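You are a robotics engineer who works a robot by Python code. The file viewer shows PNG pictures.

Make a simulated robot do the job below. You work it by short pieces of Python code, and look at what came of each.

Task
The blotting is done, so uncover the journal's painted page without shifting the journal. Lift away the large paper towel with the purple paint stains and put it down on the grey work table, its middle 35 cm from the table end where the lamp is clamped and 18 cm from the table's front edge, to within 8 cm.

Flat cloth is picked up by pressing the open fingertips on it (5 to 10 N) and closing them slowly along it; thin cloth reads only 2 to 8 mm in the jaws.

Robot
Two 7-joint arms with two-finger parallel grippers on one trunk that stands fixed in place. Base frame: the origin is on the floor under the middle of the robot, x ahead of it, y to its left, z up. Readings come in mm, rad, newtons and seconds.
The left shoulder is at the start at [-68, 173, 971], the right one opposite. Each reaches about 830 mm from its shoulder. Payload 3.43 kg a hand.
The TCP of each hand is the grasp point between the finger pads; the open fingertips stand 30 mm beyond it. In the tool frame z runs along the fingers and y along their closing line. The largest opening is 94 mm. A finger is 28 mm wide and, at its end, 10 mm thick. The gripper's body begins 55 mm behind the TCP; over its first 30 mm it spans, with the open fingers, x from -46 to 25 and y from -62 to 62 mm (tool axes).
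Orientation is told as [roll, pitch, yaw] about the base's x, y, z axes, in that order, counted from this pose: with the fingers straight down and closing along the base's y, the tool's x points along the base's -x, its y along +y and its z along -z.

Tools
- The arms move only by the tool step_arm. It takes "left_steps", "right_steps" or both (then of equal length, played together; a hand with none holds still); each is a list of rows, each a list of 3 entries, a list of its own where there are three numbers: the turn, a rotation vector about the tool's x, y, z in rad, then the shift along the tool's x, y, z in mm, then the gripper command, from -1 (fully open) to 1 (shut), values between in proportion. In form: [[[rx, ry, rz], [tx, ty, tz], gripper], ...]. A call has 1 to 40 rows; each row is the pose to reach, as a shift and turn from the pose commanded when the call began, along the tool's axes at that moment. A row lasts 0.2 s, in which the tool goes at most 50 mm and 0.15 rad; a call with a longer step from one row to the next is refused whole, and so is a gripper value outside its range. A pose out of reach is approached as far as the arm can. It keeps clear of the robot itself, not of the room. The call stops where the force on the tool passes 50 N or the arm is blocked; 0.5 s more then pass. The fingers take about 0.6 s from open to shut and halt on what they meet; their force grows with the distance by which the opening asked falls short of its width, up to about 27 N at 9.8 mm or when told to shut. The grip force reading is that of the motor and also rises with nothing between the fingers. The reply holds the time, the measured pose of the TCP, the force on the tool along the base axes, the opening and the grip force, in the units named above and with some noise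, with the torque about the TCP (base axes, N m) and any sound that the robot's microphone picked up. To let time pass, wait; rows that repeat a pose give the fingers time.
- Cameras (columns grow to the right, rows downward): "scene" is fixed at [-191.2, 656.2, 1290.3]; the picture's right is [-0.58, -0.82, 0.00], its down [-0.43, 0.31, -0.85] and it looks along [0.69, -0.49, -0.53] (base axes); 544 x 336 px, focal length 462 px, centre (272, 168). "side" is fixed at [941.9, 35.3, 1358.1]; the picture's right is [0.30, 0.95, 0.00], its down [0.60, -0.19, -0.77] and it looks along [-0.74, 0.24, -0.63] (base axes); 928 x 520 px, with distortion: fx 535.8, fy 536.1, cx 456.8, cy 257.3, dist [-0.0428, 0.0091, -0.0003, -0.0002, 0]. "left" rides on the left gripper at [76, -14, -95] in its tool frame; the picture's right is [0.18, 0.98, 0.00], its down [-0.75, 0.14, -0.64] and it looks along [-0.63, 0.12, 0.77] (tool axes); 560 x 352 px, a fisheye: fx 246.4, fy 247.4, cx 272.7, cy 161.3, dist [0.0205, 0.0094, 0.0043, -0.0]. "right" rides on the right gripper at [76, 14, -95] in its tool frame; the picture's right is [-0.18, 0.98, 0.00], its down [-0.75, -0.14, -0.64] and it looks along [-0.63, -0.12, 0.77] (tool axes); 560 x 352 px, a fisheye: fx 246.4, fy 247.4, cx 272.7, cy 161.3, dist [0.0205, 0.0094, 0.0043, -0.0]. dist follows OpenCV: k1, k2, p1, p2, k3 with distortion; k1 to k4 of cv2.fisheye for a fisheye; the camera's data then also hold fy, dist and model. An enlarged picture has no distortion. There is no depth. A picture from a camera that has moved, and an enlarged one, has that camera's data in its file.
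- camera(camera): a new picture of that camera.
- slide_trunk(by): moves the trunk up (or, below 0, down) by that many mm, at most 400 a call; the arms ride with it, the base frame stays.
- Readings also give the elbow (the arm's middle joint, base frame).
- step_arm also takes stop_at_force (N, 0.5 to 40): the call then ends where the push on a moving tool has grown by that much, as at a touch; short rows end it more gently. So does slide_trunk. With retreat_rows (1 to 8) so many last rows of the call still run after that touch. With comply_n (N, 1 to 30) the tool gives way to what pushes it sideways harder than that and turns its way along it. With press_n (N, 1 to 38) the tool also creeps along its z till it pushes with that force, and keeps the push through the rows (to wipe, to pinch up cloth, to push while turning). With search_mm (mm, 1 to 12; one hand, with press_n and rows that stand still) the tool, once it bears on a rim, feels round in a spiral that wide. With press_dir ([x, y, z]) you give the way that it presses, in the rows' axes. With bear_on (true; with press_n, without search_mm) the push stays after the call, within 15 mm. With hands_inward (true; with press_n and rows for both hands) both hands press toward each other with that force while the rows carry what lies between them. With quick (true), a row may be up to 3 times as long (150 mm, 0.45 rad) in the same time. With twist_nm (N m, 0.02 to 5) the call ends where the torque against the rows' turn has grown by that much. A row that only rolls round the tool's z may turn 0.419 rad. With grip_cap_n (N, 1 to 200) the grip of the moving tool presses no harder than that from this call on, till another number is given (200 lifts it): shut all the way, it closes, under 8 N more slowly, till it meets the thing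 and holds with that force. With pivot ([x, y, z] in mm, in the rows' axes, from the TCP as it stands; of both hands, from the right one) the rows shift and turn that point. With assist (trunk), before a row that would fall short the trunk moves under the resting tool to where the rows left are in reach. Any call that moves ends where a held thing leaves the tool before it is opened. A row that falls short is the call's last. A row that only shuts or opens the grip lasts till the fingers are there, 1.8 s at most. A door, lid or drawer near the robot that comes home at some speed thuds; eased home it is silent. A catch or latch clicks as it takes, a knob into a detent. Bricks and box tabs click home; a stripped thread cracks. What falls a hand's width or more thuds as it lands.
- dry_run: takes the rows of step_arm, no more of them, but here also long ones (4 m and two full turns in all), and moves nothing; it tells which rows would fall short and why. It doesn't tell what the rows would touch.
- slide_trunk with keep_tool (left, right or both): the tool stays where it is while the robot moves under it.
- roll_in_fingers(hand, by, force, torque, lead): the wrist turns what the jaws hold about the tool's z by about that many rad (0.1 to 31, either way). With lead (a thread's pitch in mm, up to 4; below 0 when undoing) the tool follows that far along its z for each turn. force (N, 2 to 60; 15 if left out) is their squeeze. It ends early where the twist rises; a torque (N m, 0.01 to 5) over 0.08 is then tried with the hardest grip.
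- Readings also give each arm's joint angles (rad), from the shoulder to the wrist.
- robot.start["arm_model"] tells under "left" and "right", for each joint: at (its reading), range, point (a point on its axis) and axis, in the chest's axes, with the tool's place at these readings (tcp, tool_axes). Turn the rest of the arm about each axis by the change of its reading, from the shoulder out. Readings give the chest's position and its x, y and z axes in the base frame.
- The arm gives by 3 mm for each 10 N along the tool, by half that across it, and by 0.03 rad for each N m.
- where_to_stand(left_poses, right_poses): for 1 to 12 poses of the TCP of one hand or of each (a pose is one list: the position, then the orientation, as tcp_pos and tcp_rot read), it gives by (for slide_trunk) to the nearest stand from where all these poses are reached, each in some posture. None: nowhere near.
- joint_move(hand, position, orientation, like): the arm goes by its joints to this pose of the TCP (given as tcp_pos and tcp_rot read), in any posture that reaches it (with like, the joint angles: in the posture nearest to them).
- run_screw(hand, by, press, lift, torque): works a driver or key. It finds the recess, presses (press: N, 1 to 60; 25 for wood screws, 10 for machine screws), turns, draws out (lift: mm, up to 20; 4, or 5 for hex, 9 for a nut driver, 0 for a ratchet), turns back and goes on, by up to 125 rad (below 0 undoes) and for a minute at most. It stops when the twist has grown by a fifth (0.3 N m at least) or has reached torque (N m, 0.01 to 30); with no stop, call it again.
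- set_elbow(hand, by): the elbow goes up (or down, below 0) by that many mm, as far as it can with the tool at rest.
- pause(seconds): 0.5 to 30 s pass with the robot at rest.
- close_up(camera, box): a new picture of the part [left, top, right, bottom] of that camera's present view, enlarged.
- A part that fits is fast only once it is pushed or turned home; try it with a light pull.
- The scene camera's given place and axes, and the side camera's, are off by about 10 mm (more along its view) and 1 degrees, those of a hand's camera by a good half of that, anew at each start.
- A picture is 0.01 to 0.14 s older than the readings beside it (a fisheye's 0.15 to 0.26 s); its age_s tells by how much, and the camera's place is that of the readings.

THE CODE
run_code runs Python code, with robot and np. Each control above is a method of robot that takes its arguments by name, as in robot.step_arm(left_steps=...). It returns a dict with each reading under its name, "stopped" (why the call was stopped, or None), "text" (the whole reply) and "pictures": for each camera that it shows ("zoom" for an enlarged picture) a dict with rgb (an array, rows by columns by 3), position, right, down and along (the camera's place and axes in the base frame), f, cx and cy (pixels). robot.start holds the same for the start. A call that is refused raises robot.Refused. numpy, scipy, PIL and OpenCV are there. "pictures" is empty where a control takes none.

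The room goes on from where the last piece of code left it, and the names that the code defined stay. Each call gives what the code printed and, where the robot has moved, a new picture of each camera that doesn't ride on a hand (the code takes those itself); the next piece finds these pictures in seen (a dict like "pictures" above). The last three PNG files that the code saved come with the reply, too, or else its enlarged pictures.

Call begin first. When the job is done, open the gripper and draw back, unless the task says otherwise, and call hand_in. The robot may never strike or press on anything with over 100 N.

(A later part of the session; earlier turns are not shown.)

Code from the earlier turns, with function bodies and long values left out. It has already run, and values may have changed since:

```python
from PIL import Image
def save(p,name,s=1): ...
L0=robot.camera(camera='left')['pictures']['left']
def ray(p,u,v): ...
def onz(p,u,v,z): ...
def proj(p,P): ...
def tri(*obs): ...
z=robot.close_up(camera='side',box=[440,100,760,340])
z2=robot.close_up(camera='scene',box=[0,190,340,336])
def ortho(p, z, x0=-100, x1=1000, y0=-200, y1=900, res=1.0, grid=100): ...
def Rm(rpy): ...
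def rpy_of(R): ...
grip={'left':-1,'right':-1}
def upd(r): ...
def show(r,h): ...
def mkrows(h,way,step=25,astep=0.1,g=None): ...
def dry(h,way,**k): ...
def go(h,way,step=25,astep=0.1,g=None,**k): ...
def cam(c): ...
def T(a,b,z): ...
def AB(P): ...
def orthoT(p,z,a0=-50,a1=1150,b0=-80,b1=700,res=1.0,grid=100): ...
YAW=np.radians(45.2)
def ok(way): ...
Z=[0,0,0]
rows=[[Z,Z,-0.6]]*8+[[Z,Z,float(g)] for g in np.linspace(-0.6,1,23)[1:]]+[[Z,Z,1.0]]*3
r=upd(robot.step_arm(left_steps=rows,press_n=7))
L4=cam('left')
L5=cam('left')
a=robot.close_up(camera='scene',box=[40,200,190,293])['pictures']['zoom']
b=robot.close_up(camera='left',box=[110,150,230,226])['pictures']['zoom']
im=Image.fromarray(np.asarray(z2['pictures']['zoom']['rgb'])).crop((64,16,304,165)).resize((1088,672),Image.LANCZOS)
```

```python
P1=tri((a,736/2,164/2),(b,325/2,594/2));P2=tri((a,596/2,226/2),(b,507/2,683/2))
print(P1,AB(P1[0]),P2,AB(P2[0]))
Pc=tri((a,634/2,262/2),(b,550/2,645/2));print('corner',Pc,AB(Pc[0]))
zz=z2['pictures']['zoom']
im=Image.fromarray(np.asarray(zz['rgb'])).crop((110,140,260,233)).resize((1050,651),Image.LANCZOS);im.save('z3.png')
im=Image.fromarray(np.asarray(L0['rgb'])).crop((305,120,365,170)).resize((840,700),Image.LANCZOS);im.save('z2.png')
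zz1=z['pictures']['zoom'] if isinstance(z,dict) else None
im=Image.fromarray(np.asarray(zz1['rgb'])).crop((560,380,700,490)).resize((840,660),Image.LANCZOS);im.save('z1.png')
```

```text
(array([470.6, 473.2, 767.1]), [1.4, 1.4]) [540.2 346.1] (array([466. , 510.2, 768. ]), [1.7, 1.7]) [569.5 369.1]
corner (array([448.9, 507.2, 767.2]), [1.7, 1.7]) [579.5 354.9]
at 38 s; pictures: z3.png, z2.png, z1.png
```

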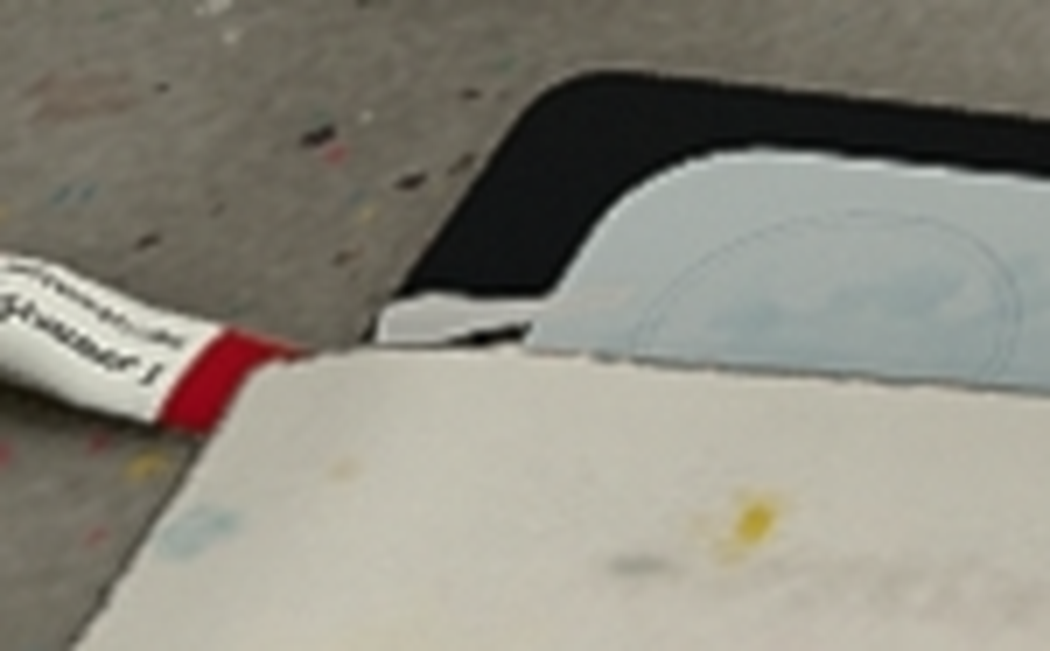

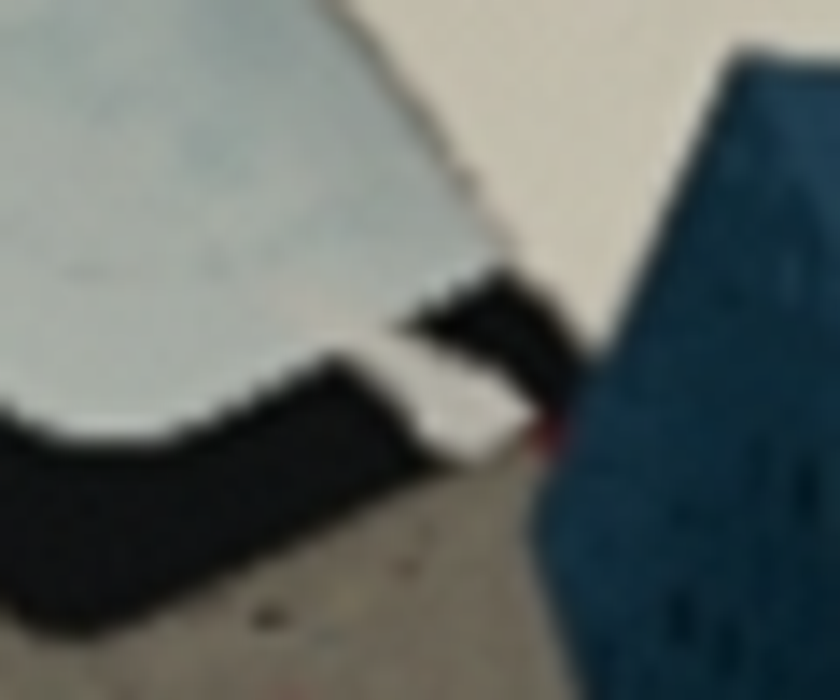

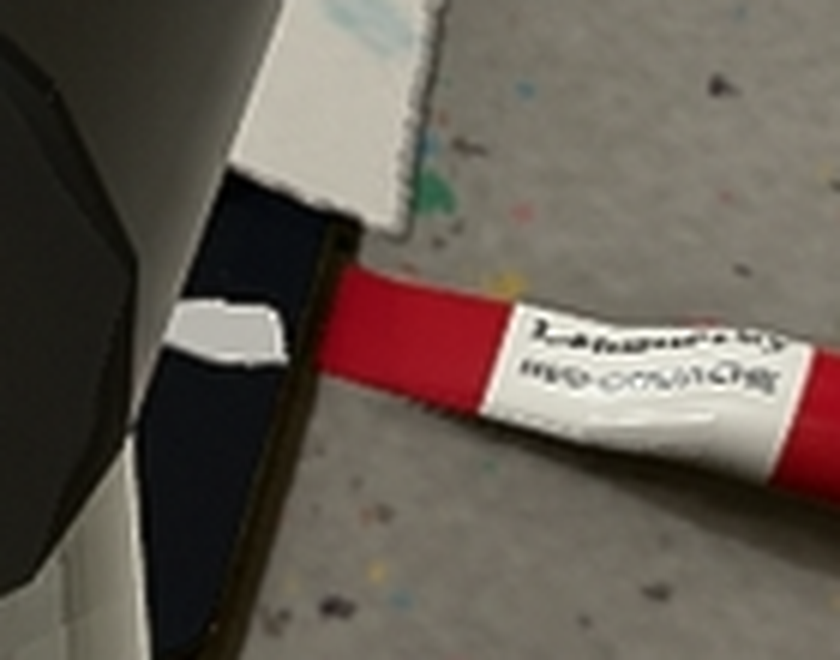

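```python
zs=767.5
for nm,uv in [('wide1',(110+378/7,140+340/7)),('wide2',(110+382/7,140+305/7)),('narrow',(110+635/7,140+293/7))]:
    print('start',nm,AB(onz(zz,*uv,zs)))
for nm,uv in [('wide1',(604/2,236/2)),('wide2',(590/2,220/2)),('narrow',(736/2,164/2))]:
    print('now',nm,AB(onz(a,*uv,zs)))
A5=a
go('left',[(T(725,125,925),(0,-0.15,YAW))],step=4)
a=robot.close_up(camera='scene',box=[40,200,260,336])['pictures']['zoom'];save(a,'z1.png',2)
L6=cam('left');save(L6,'l.png',2)
```

```text
start wide1 [602.8 389.3]
start wide2 [595.3 392.4]
start narrow [586.4 355.7]
now wide1 [569.7 367.3]
now wide2 [564.7 373.2]
now narrow [538.5 346.9]
t 41.4 stop None | left pos [184.4, 447.8, 925.7] rot [-0.003, -0.159, 0.789] F [0.5, -0.3, 0.3] w 2.4 gf 26.6 elb [-47.3, 274.3, 1282.5] q [0.508, -0.208, -0.169, 2.082, -0.284, 0.771, 0.22]
at 42 s; pictures: scene, side, z1.png, l.png
```

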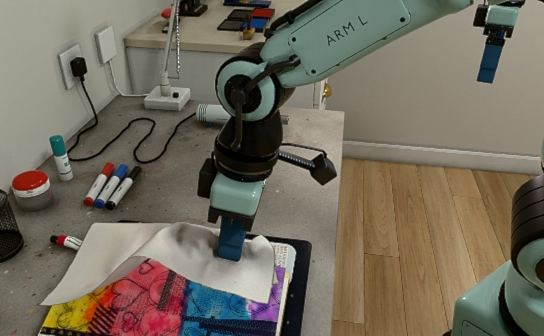

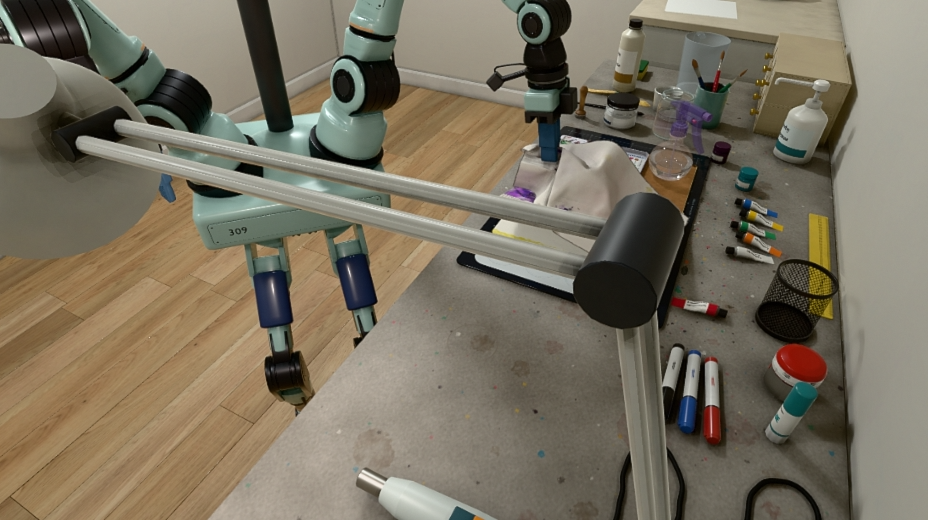

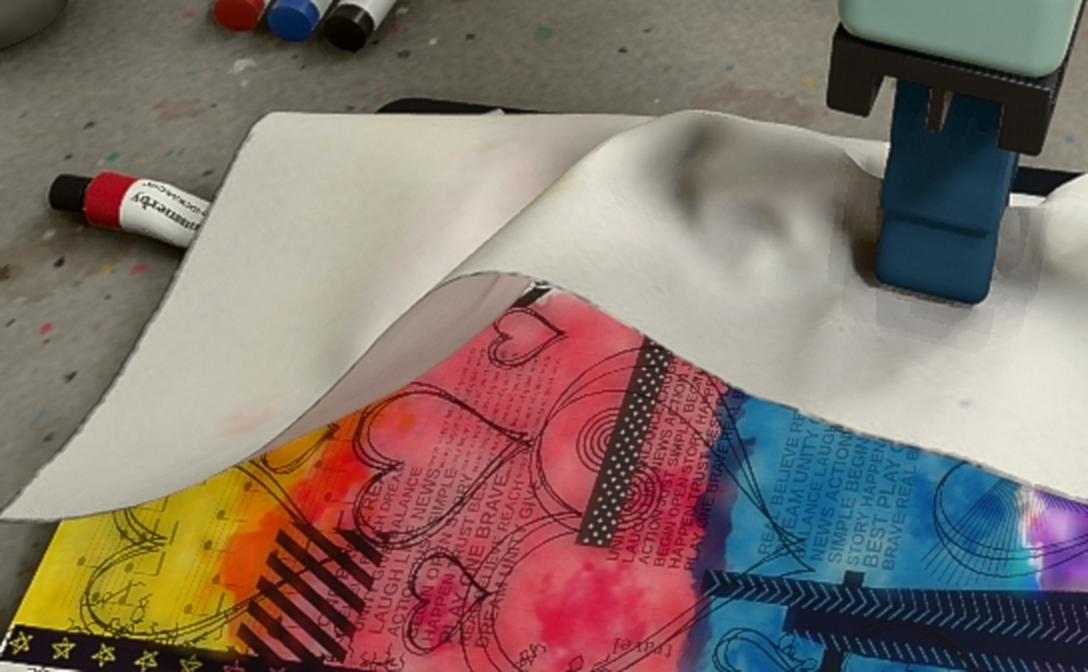

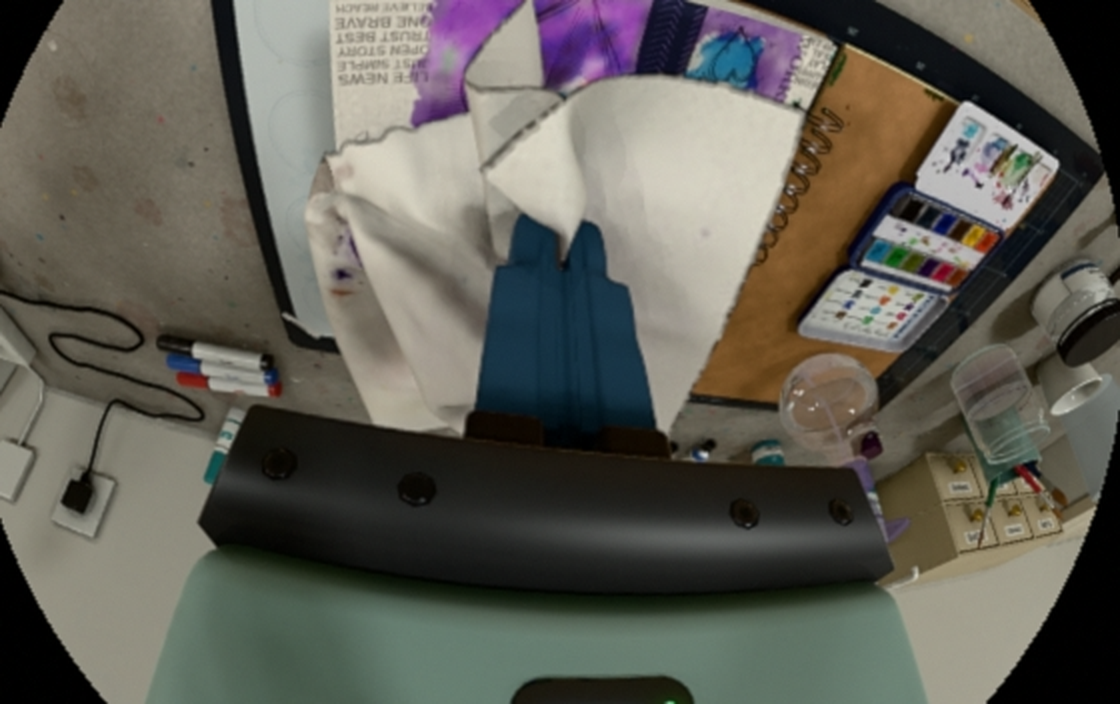

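```python
go('left',[(T(728,130,1010),(0,-0.15,YAW))],step=5)
L7=cam('left');save(L7,'l.png',2)
R7=cam('right');
c=robot.close_up(camera='right',box=[420,40,560,220])['pictures']['zoom'];save(c,'z1.png',1.5)
```

```text
t 45.7 stop None | left pos [183.9, 451.2, 1008.3] rot [0.004, -0.147, 0.787] F [0.1, 0.3, -0.1] w 2.4 gf 27.7 elb [-73.8, 260.9, 1283.0] q [0.485, -0.297, -0.126, 1.894, -0.271, 1.066, 0.208]
at 46 s; pictures: scene, side, l.png, z1.png
```

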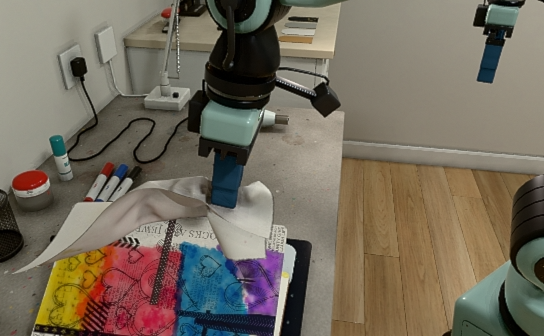

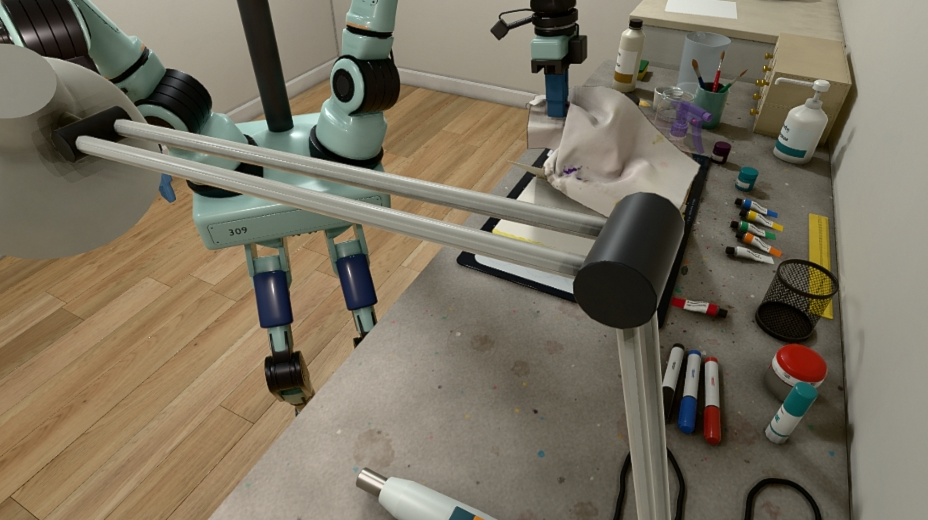

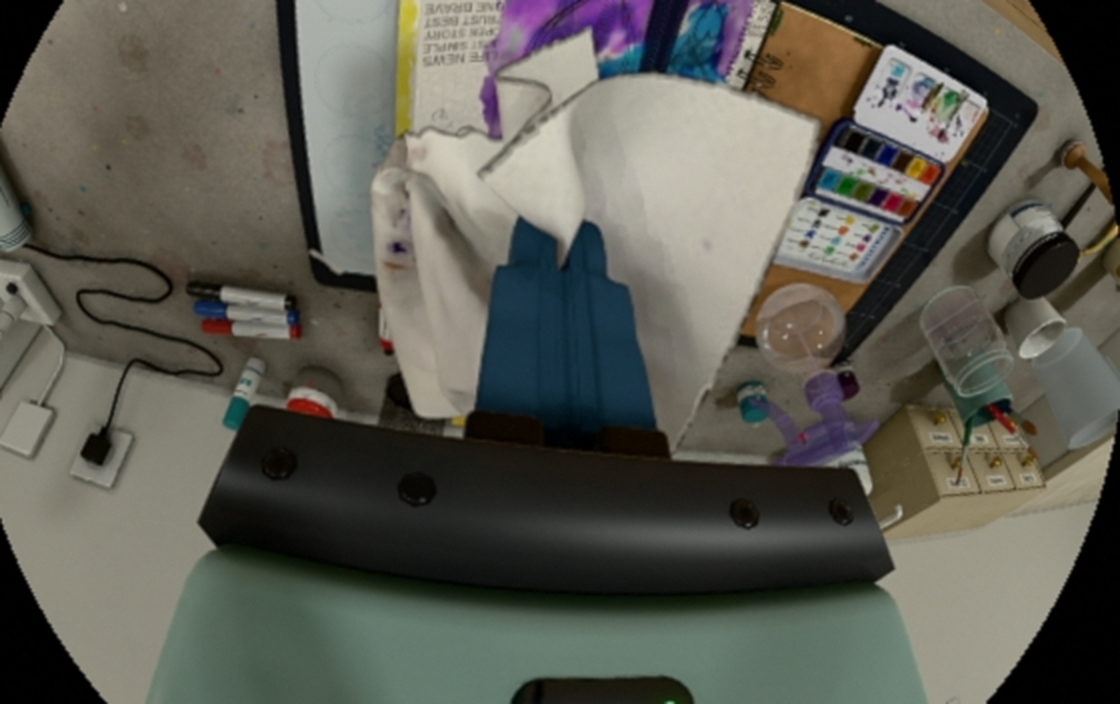

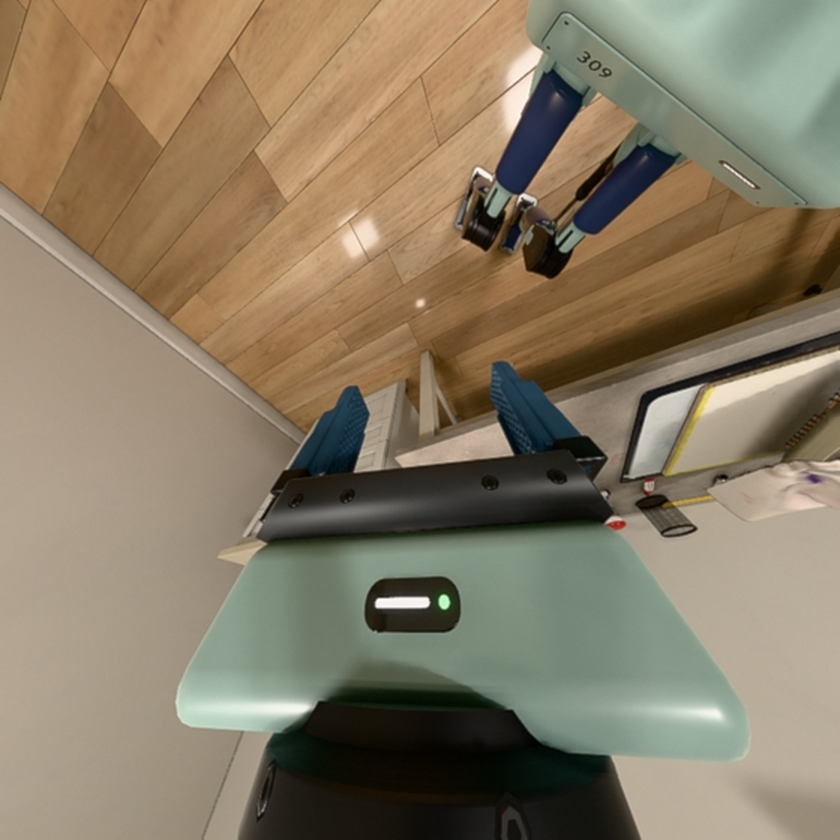

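```python
c=robot.close_up(camera='side',box=[460,70,730,290])['pictures']['zoom'];save(c,'z1.png',1.4)
d=robot.close_up(camera='scene',box=[0,150,320,336])['pictures']['zoom'];save(d,'z2.png',2)
e=robot.close_up(camera='left',box=[150,0,350,150])['pictures']['zoom'];save(e,'z3.png',1.8)
```

```text
at 46 s; pictures: z1.png, z2.png, z3.png
```

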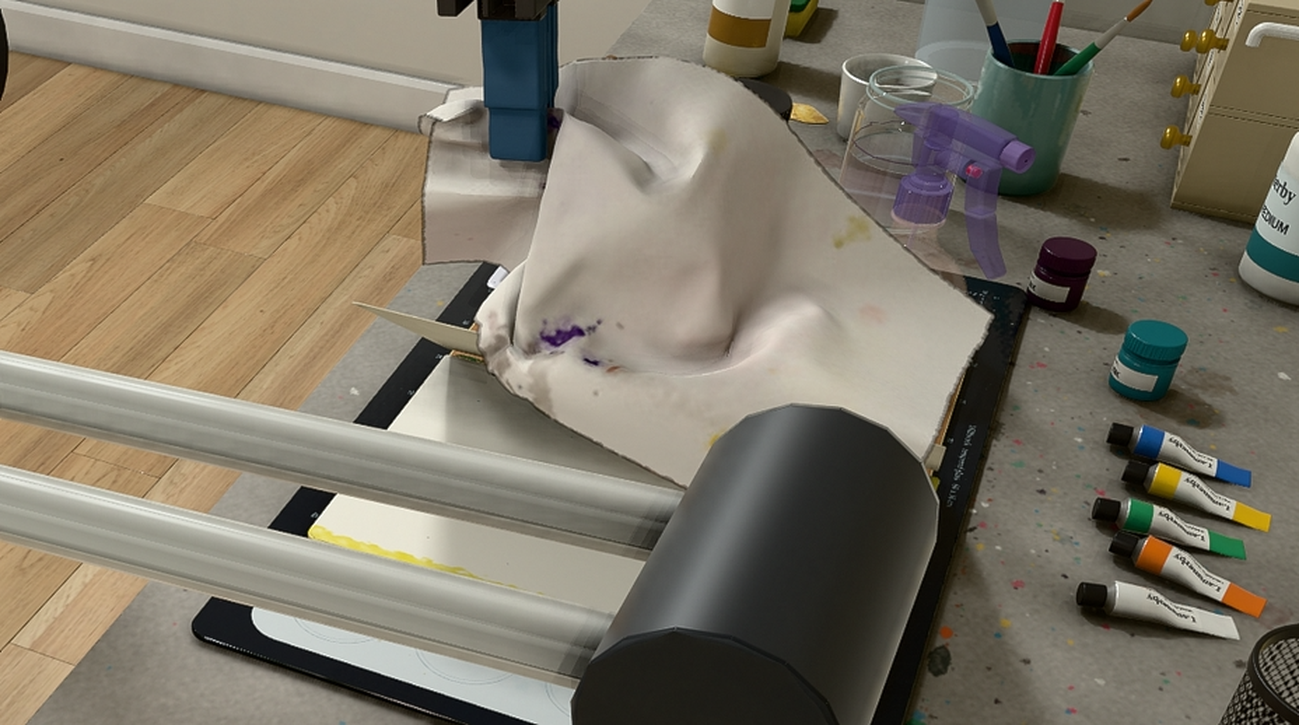

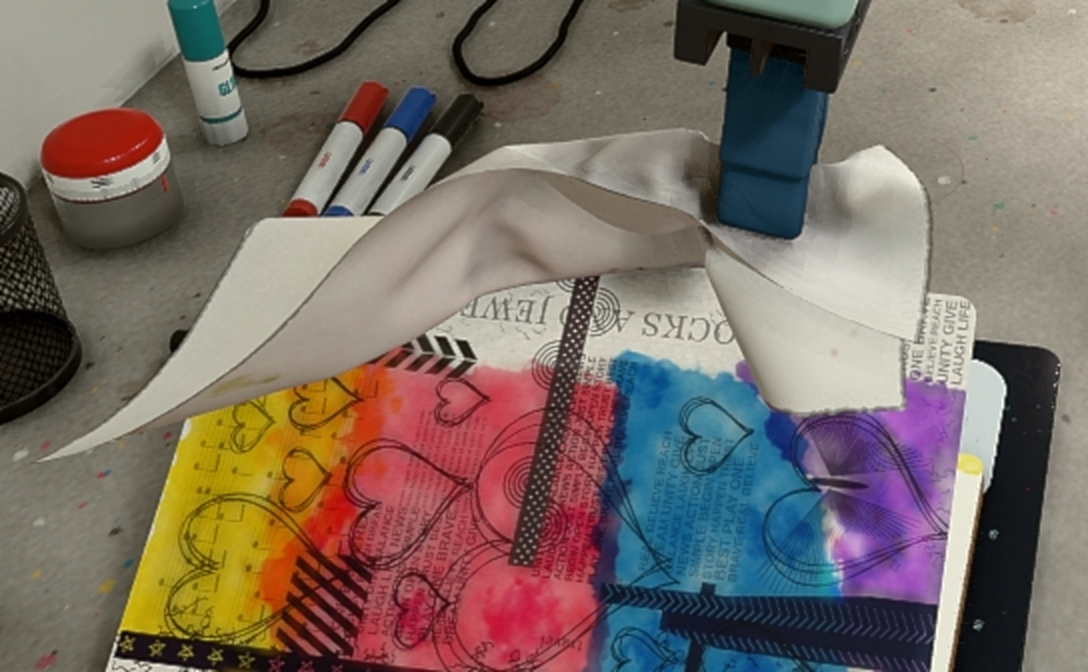

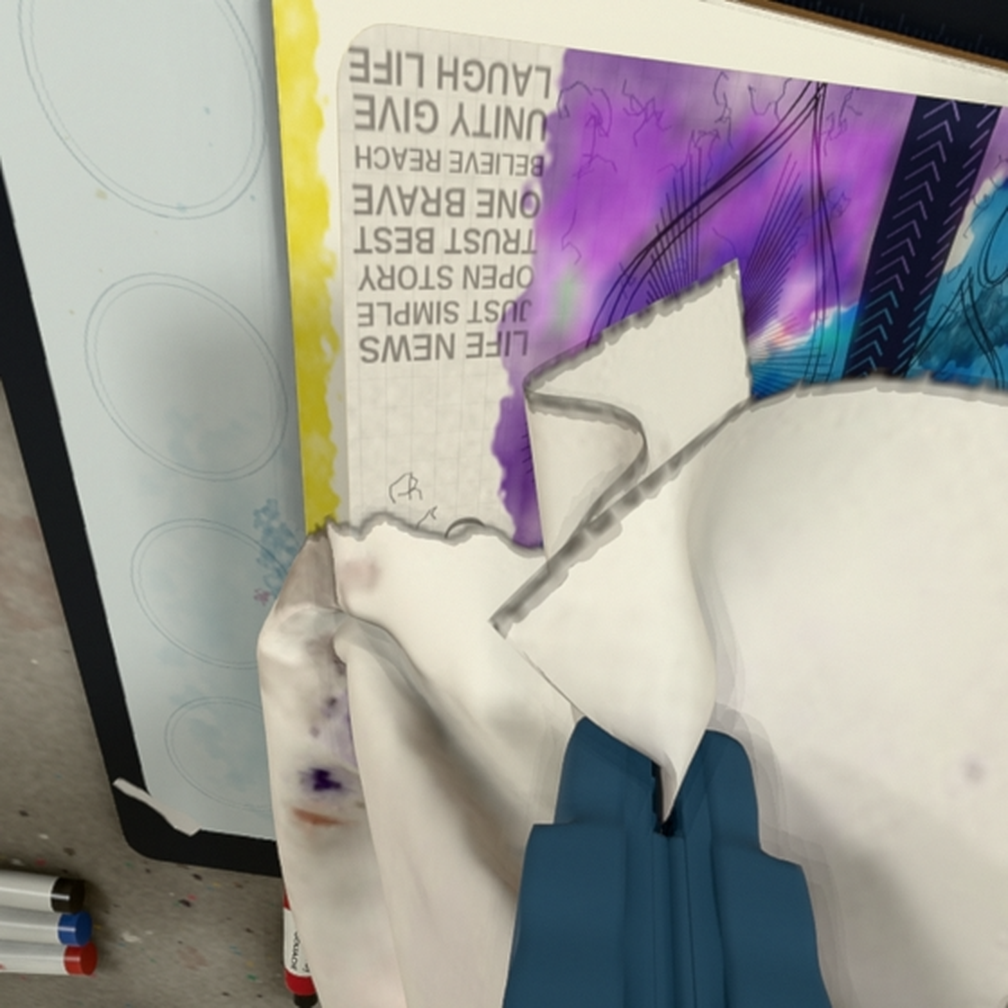

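```python
Pp=tri((d,972/2,297/2),(e,350/1.8,28/1.8),(c,353/1.4,303/1.4));print('page corner',Pp,AB(Pp[0]))
Pp=tri((e,322/1.8,778/1.8),(c,592/1.4,362/1.4));print('small purple',Pp,AB(Pp[0]))
Pp=tri((e,330/1.8,522/1.8),(c,478/1.4,325/1.4));print('hook',Pp,AB(Pp[0]))
Pp=tri((d,40/2,460/2),(c,992/1.4,314/1.4));print('far corner',Pp,AB(Pp[0]))
Pp=tri((d,978/2,456/2),(c,309/1.4,535/1.4));print('block corner',Pp,AB(Pp[0]))
w=[((300,-120,960),(0,-0.55,1.3))]
dry('right',w)
```

```text
page corner (array([181.7, 368.3, 902.5]), [2.6, 2.4, 1.3]) [671.2  68.1]
small purple (array([281.3, 457.4, 905.9]), [1.0, 1.0]) [663.3 201.5]
hook (array([232.8, 416.1, 907.2]), [0.3, 0.3]) [668.7 138. ]
far corner (array([299.1, 679.3, 903.5]), [1.4, 1.4]) [807.1 371.5]
block corner (array([214.6, 337.7, 777.2]), [1.5, 1.5]) [626.3  69.6]
every row is in reach
at 46 s; pictures: scene, side
```

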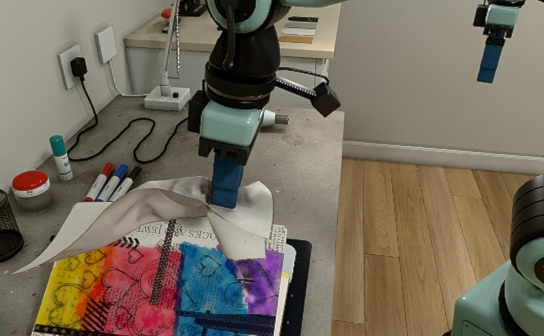

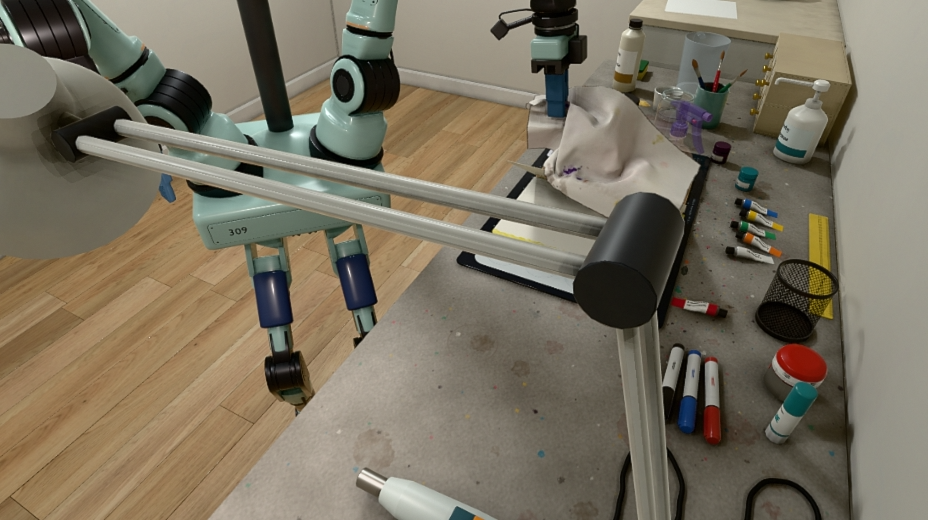

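```python
w=[((290,-150,950),(0,-0.2,1.2)),((290,-60,900),(0,-0.85,1.75))]
r=dry('right',w)
if 'every row' in r['text']:
    go('right',w,step=20,astep=0.08)
    R8=cam('right');save(R8,'r.png',2)
    u,v=proj(R8,[250,440,900])[0];print(u,v)
    f=robot.close_up(camera='right',box=[int(u-70),int(v-50),int(u+70),int(v+50)])['pictures']['zoom'];save(f,'z1.png',2)
```

```text
every row is in reach
t 50.5 stop None | right pos [290.0, -60.7, 900.0] rot [-0.005, -0.848, 1.751] F [-0.2, -0.5, 0.0] w 93.9 gf 0.1 elb [102.6, -213.3, 1243.7] q [-0.644, 0.358, -0.744, 2.009, 0.827, 1.108, -2.372]
277.8542459712055 166.1475688019375
at 50 s; pictures: scene, side, r.png, z1.png
```

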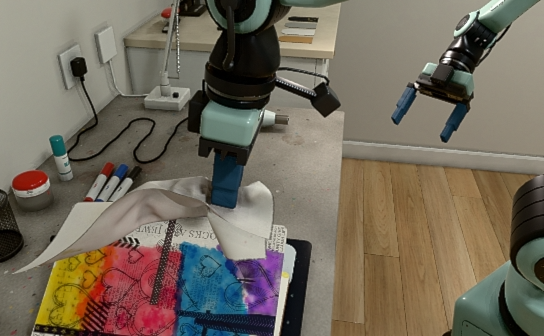

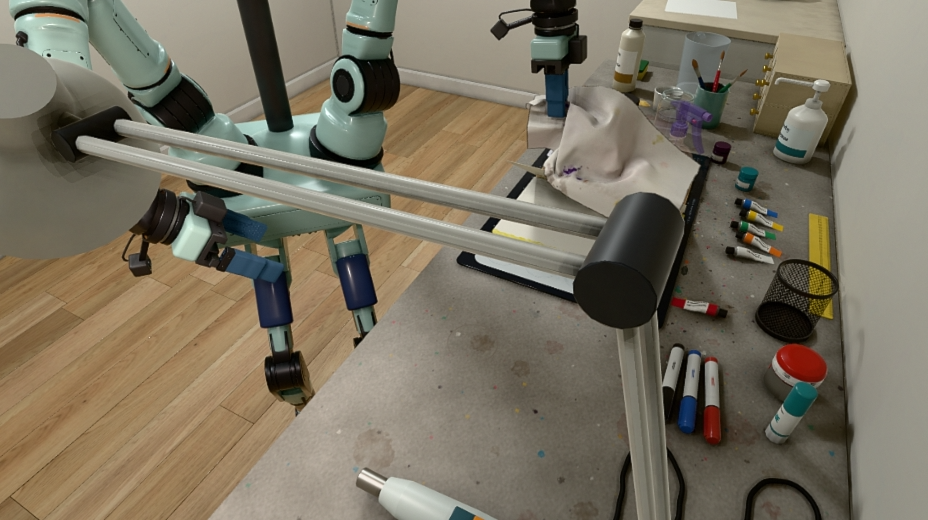

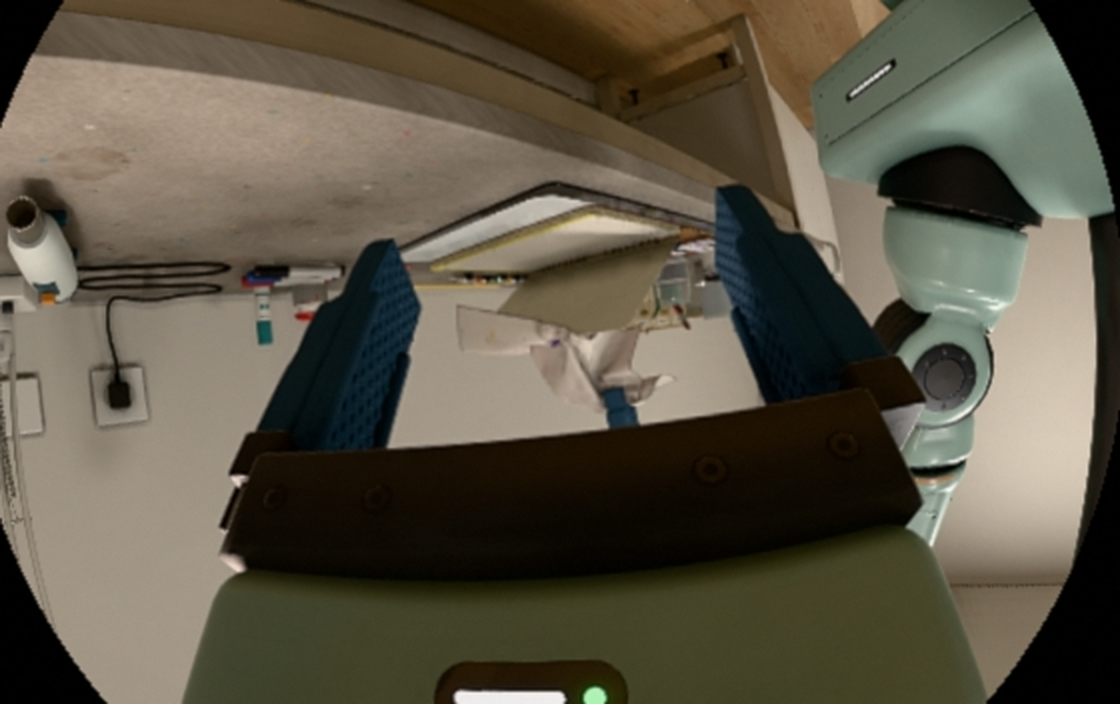

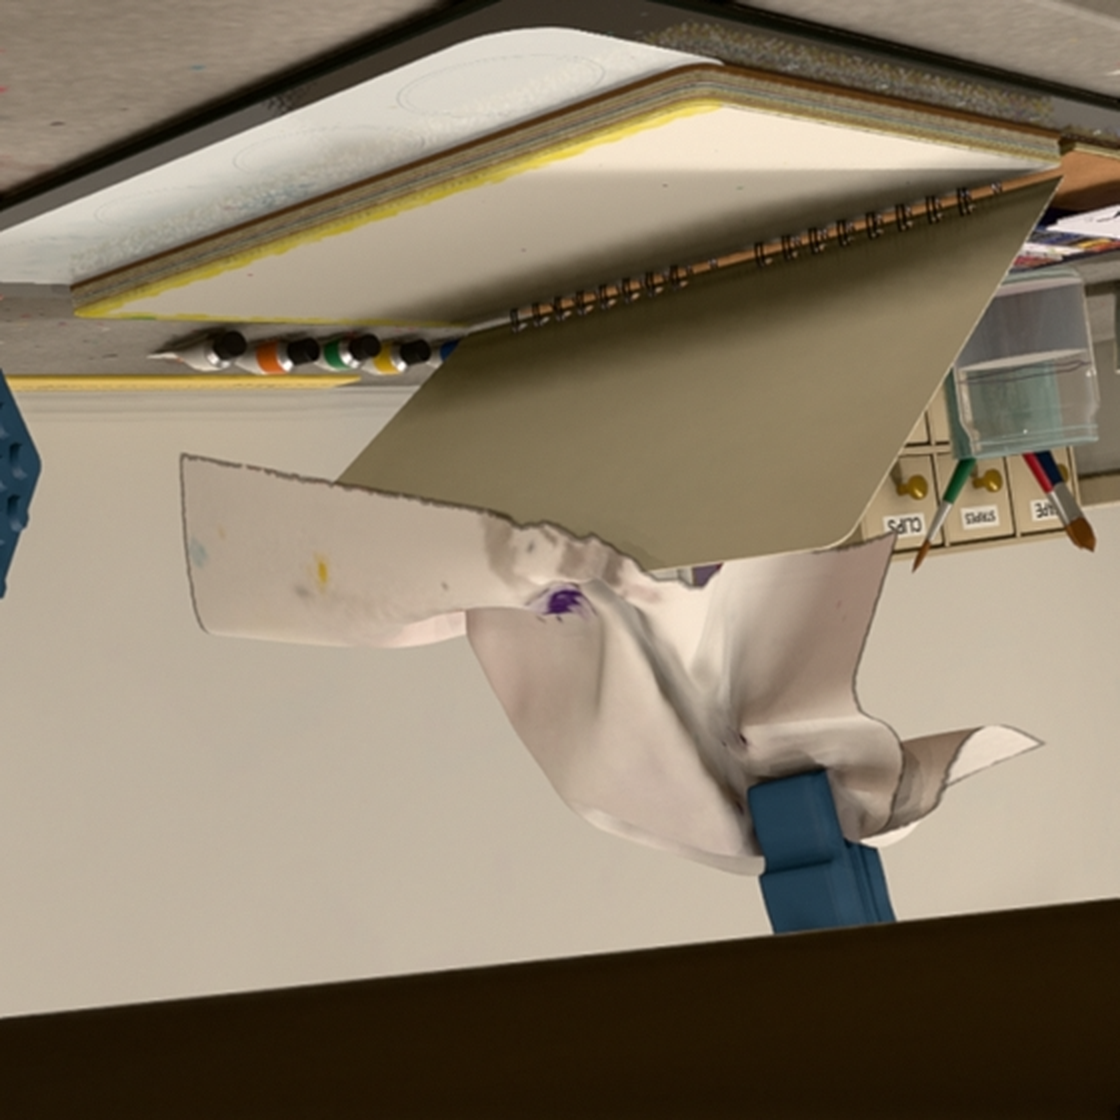

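```python
def rview(P,name='z1.png',hw=75,hh=55,s=1.7):
    p=cam('right');u,v=proj(p,P)[0]
    f=robot.close_up(camera='right',box=[int(u-hw),int(v-hh),int(u+hw),int(v+hh)])['pictures']['zoom']
    Image.fromarray(np.asarray(f['rgb'])[::-1,::-1]).resize((int(f['rgb'].shape[1]*s),int(f['rgb'].shape[0]*s)),Image.LANCZOS).save(name)
    return f
go('left',[(T(665,128,975),(0,-0.15,YAW))],step=4)
f=rview([290,440,860])
L9=cam('left');save(L9,'l.png',2)
```

```text
t 54.5 stop None | left pos [229.2, 408.4, 976.5] rot [0.004, -0.147, 0.787] F [-1.1, -0.4, -0.4] w 2.4 gf 27.2 elb [-47.3, 268.0, 1279.2] q [0.459, -0.216, 0.01, 1.953, -0.333, 0.979, 0.428]
at 55 s; pictures: scene, side, z1.png, l.png
```

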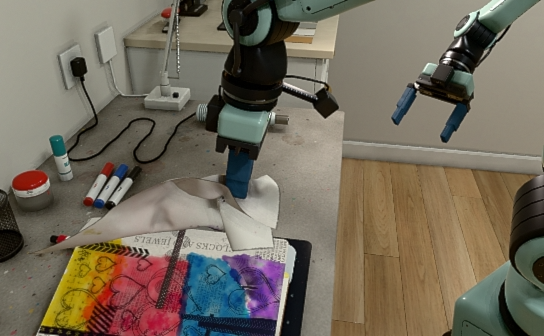

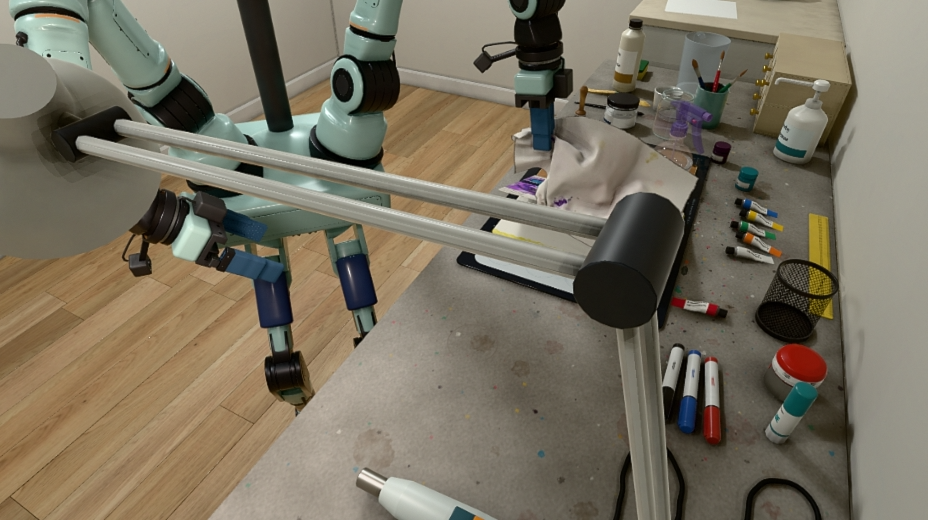

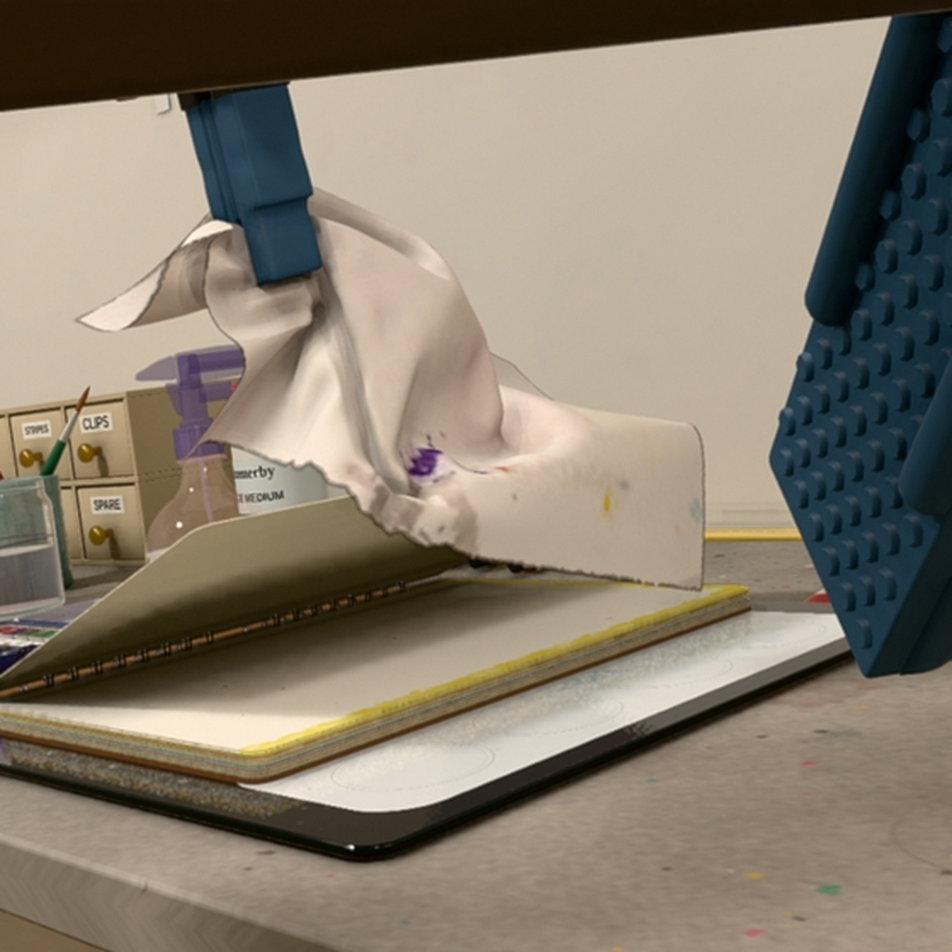

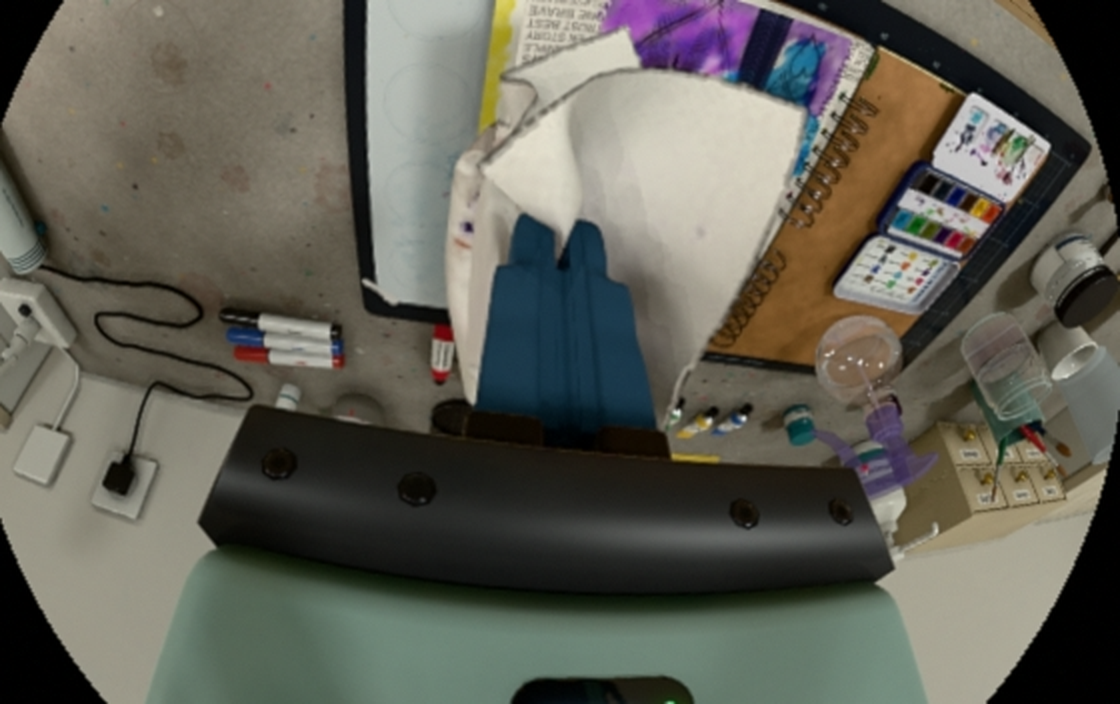

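```python
def meanF(h='left',s=1.0):
    r=upd(robot.pause(seconds=s));F=r.get(h+'_mean force');print('  meanF',F,'w',r[h+'_grip_width']);return np.array(F)
F0=meanF()
for a_,z_ in [(650,962),(635,950),(620,938)]:
    go('left',[(T(a_,128,z_),(0,-0.15,YAW))],step=4)
    F=meanF()
    if np.linalg.norm(F)>1.0: break
f=rview([290,440,840])
L9=cam('left');save(L9,'l.png',2)
```

```text
meanF [-0.01, 0.07, -0.22] w 2.4
t 57.3 stop None | left pos [238.4, 394.5, 962.2] rot [-0.003, -0.156, 0.785] F [0.8, -0.2, -0.7] w 2.4 gf 27.0 elb [-39.6, 269.0, 1278.4] q [0.452, -0.197, 0.042, 1.995, -0.356, 0.923, 0.492]
  >> heard: thud
  meanF [0.0, -0.1, 0.18] w 2.4
t 59.7 stop None | left pos [250.8, 386.5, 951.0] rot [-0.004, -0.147, 0.795] F [-0.9, -0.7, 0.5] w 2.4 gf 26.9 elb [-25.5, 276.9, 1276.6] q [0.445, -0.154, 0.066, 1.991, -0.374, 0.902, 0.552]
  meanF [0.36, 0.1, 0.01] w 2.4
t 62.2 stop None | left pos [260.7, 374.0, 936.7] rot [0.006, -0.152, 0.788] F [0.6, -1.0, -0.2] w 2.4 gf 27.1 elb [-18.5, 278.2, 1276.0] q [0.435, -0.119, 0.099, 2.012, -0.421, 0.869, 0.628]
  meanF [0.12, -0.15, 0.19] w 2.4
at 63 s; pictures: scene, side, z1.png, l.png
```

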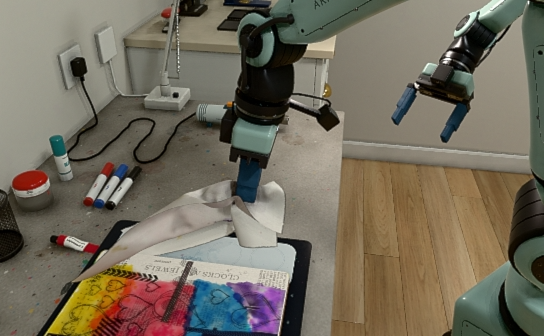

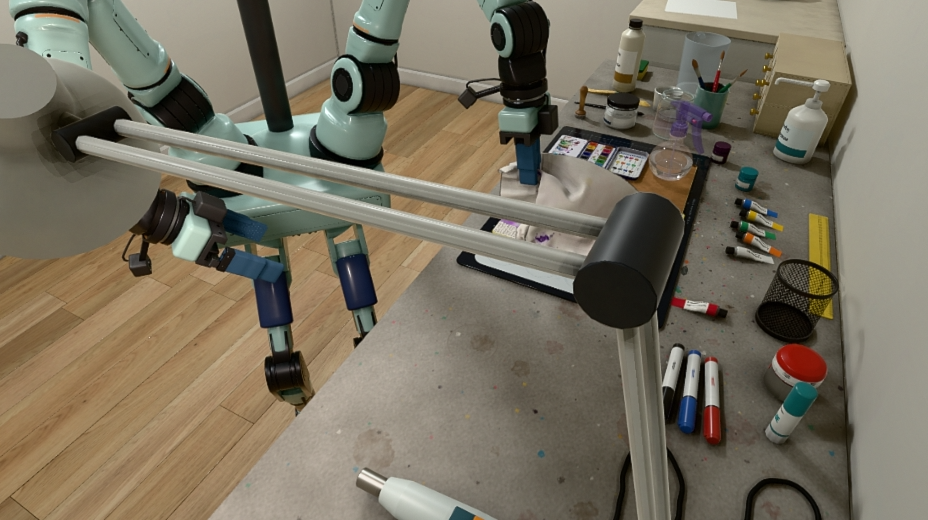

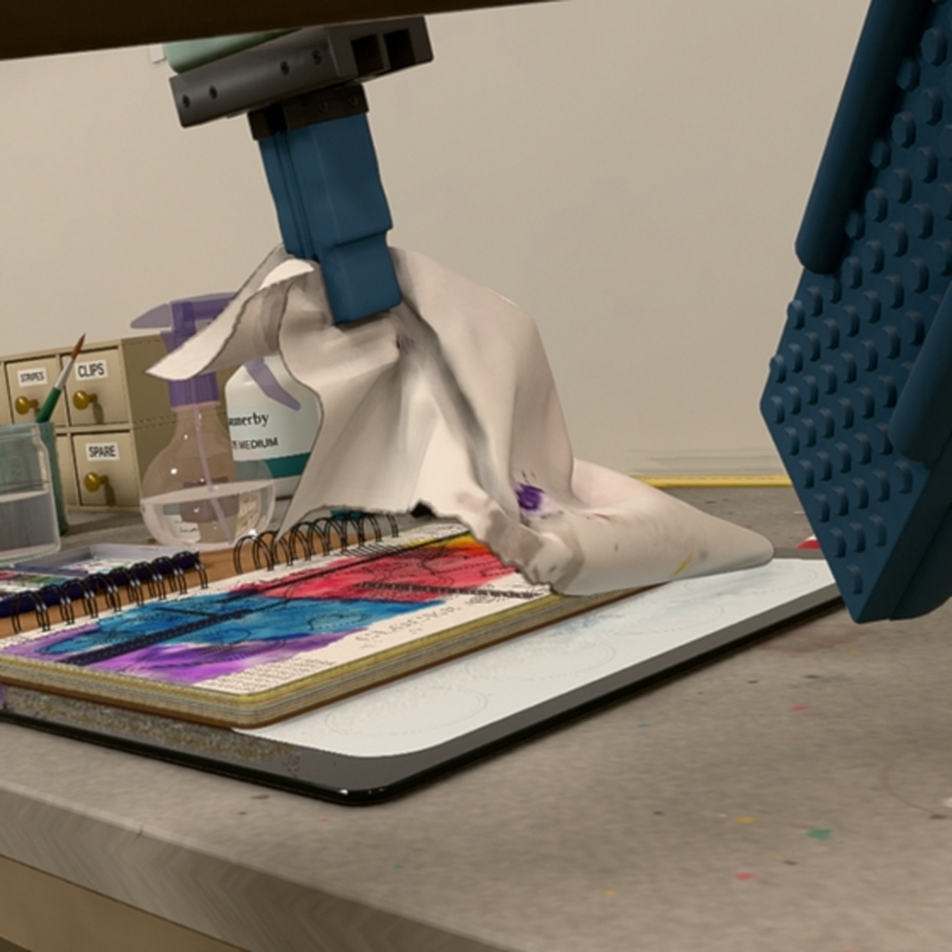

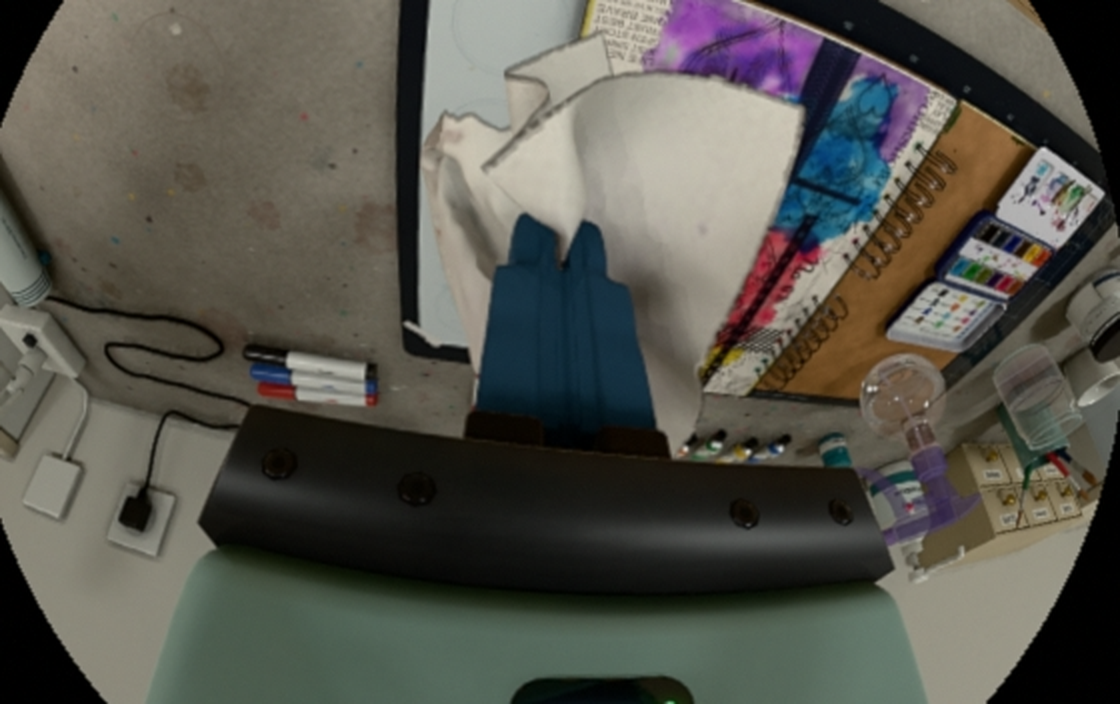

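```python
go('left',[(T(612,128,1000),(0,-0.2,YAW))],step=4)
f=rview([330,430,850])
L9=cam('left');save(L9,'l.png',2)
```

```text
t 66.7 stop None | left pos [262.8, 367.8, 999.4] rot [-0.003, -0.196, 0.788] F [-0.4, 0.3, -0.2] w 2.4 gf 27.1 elb [-43.6, 268.2, 1282.3] q [0.401, -0.206, 0.138, 1.913, -0.401, 1.026, 0.623]
at 67 s; pictures: scene, side, z1.png, l.png
```

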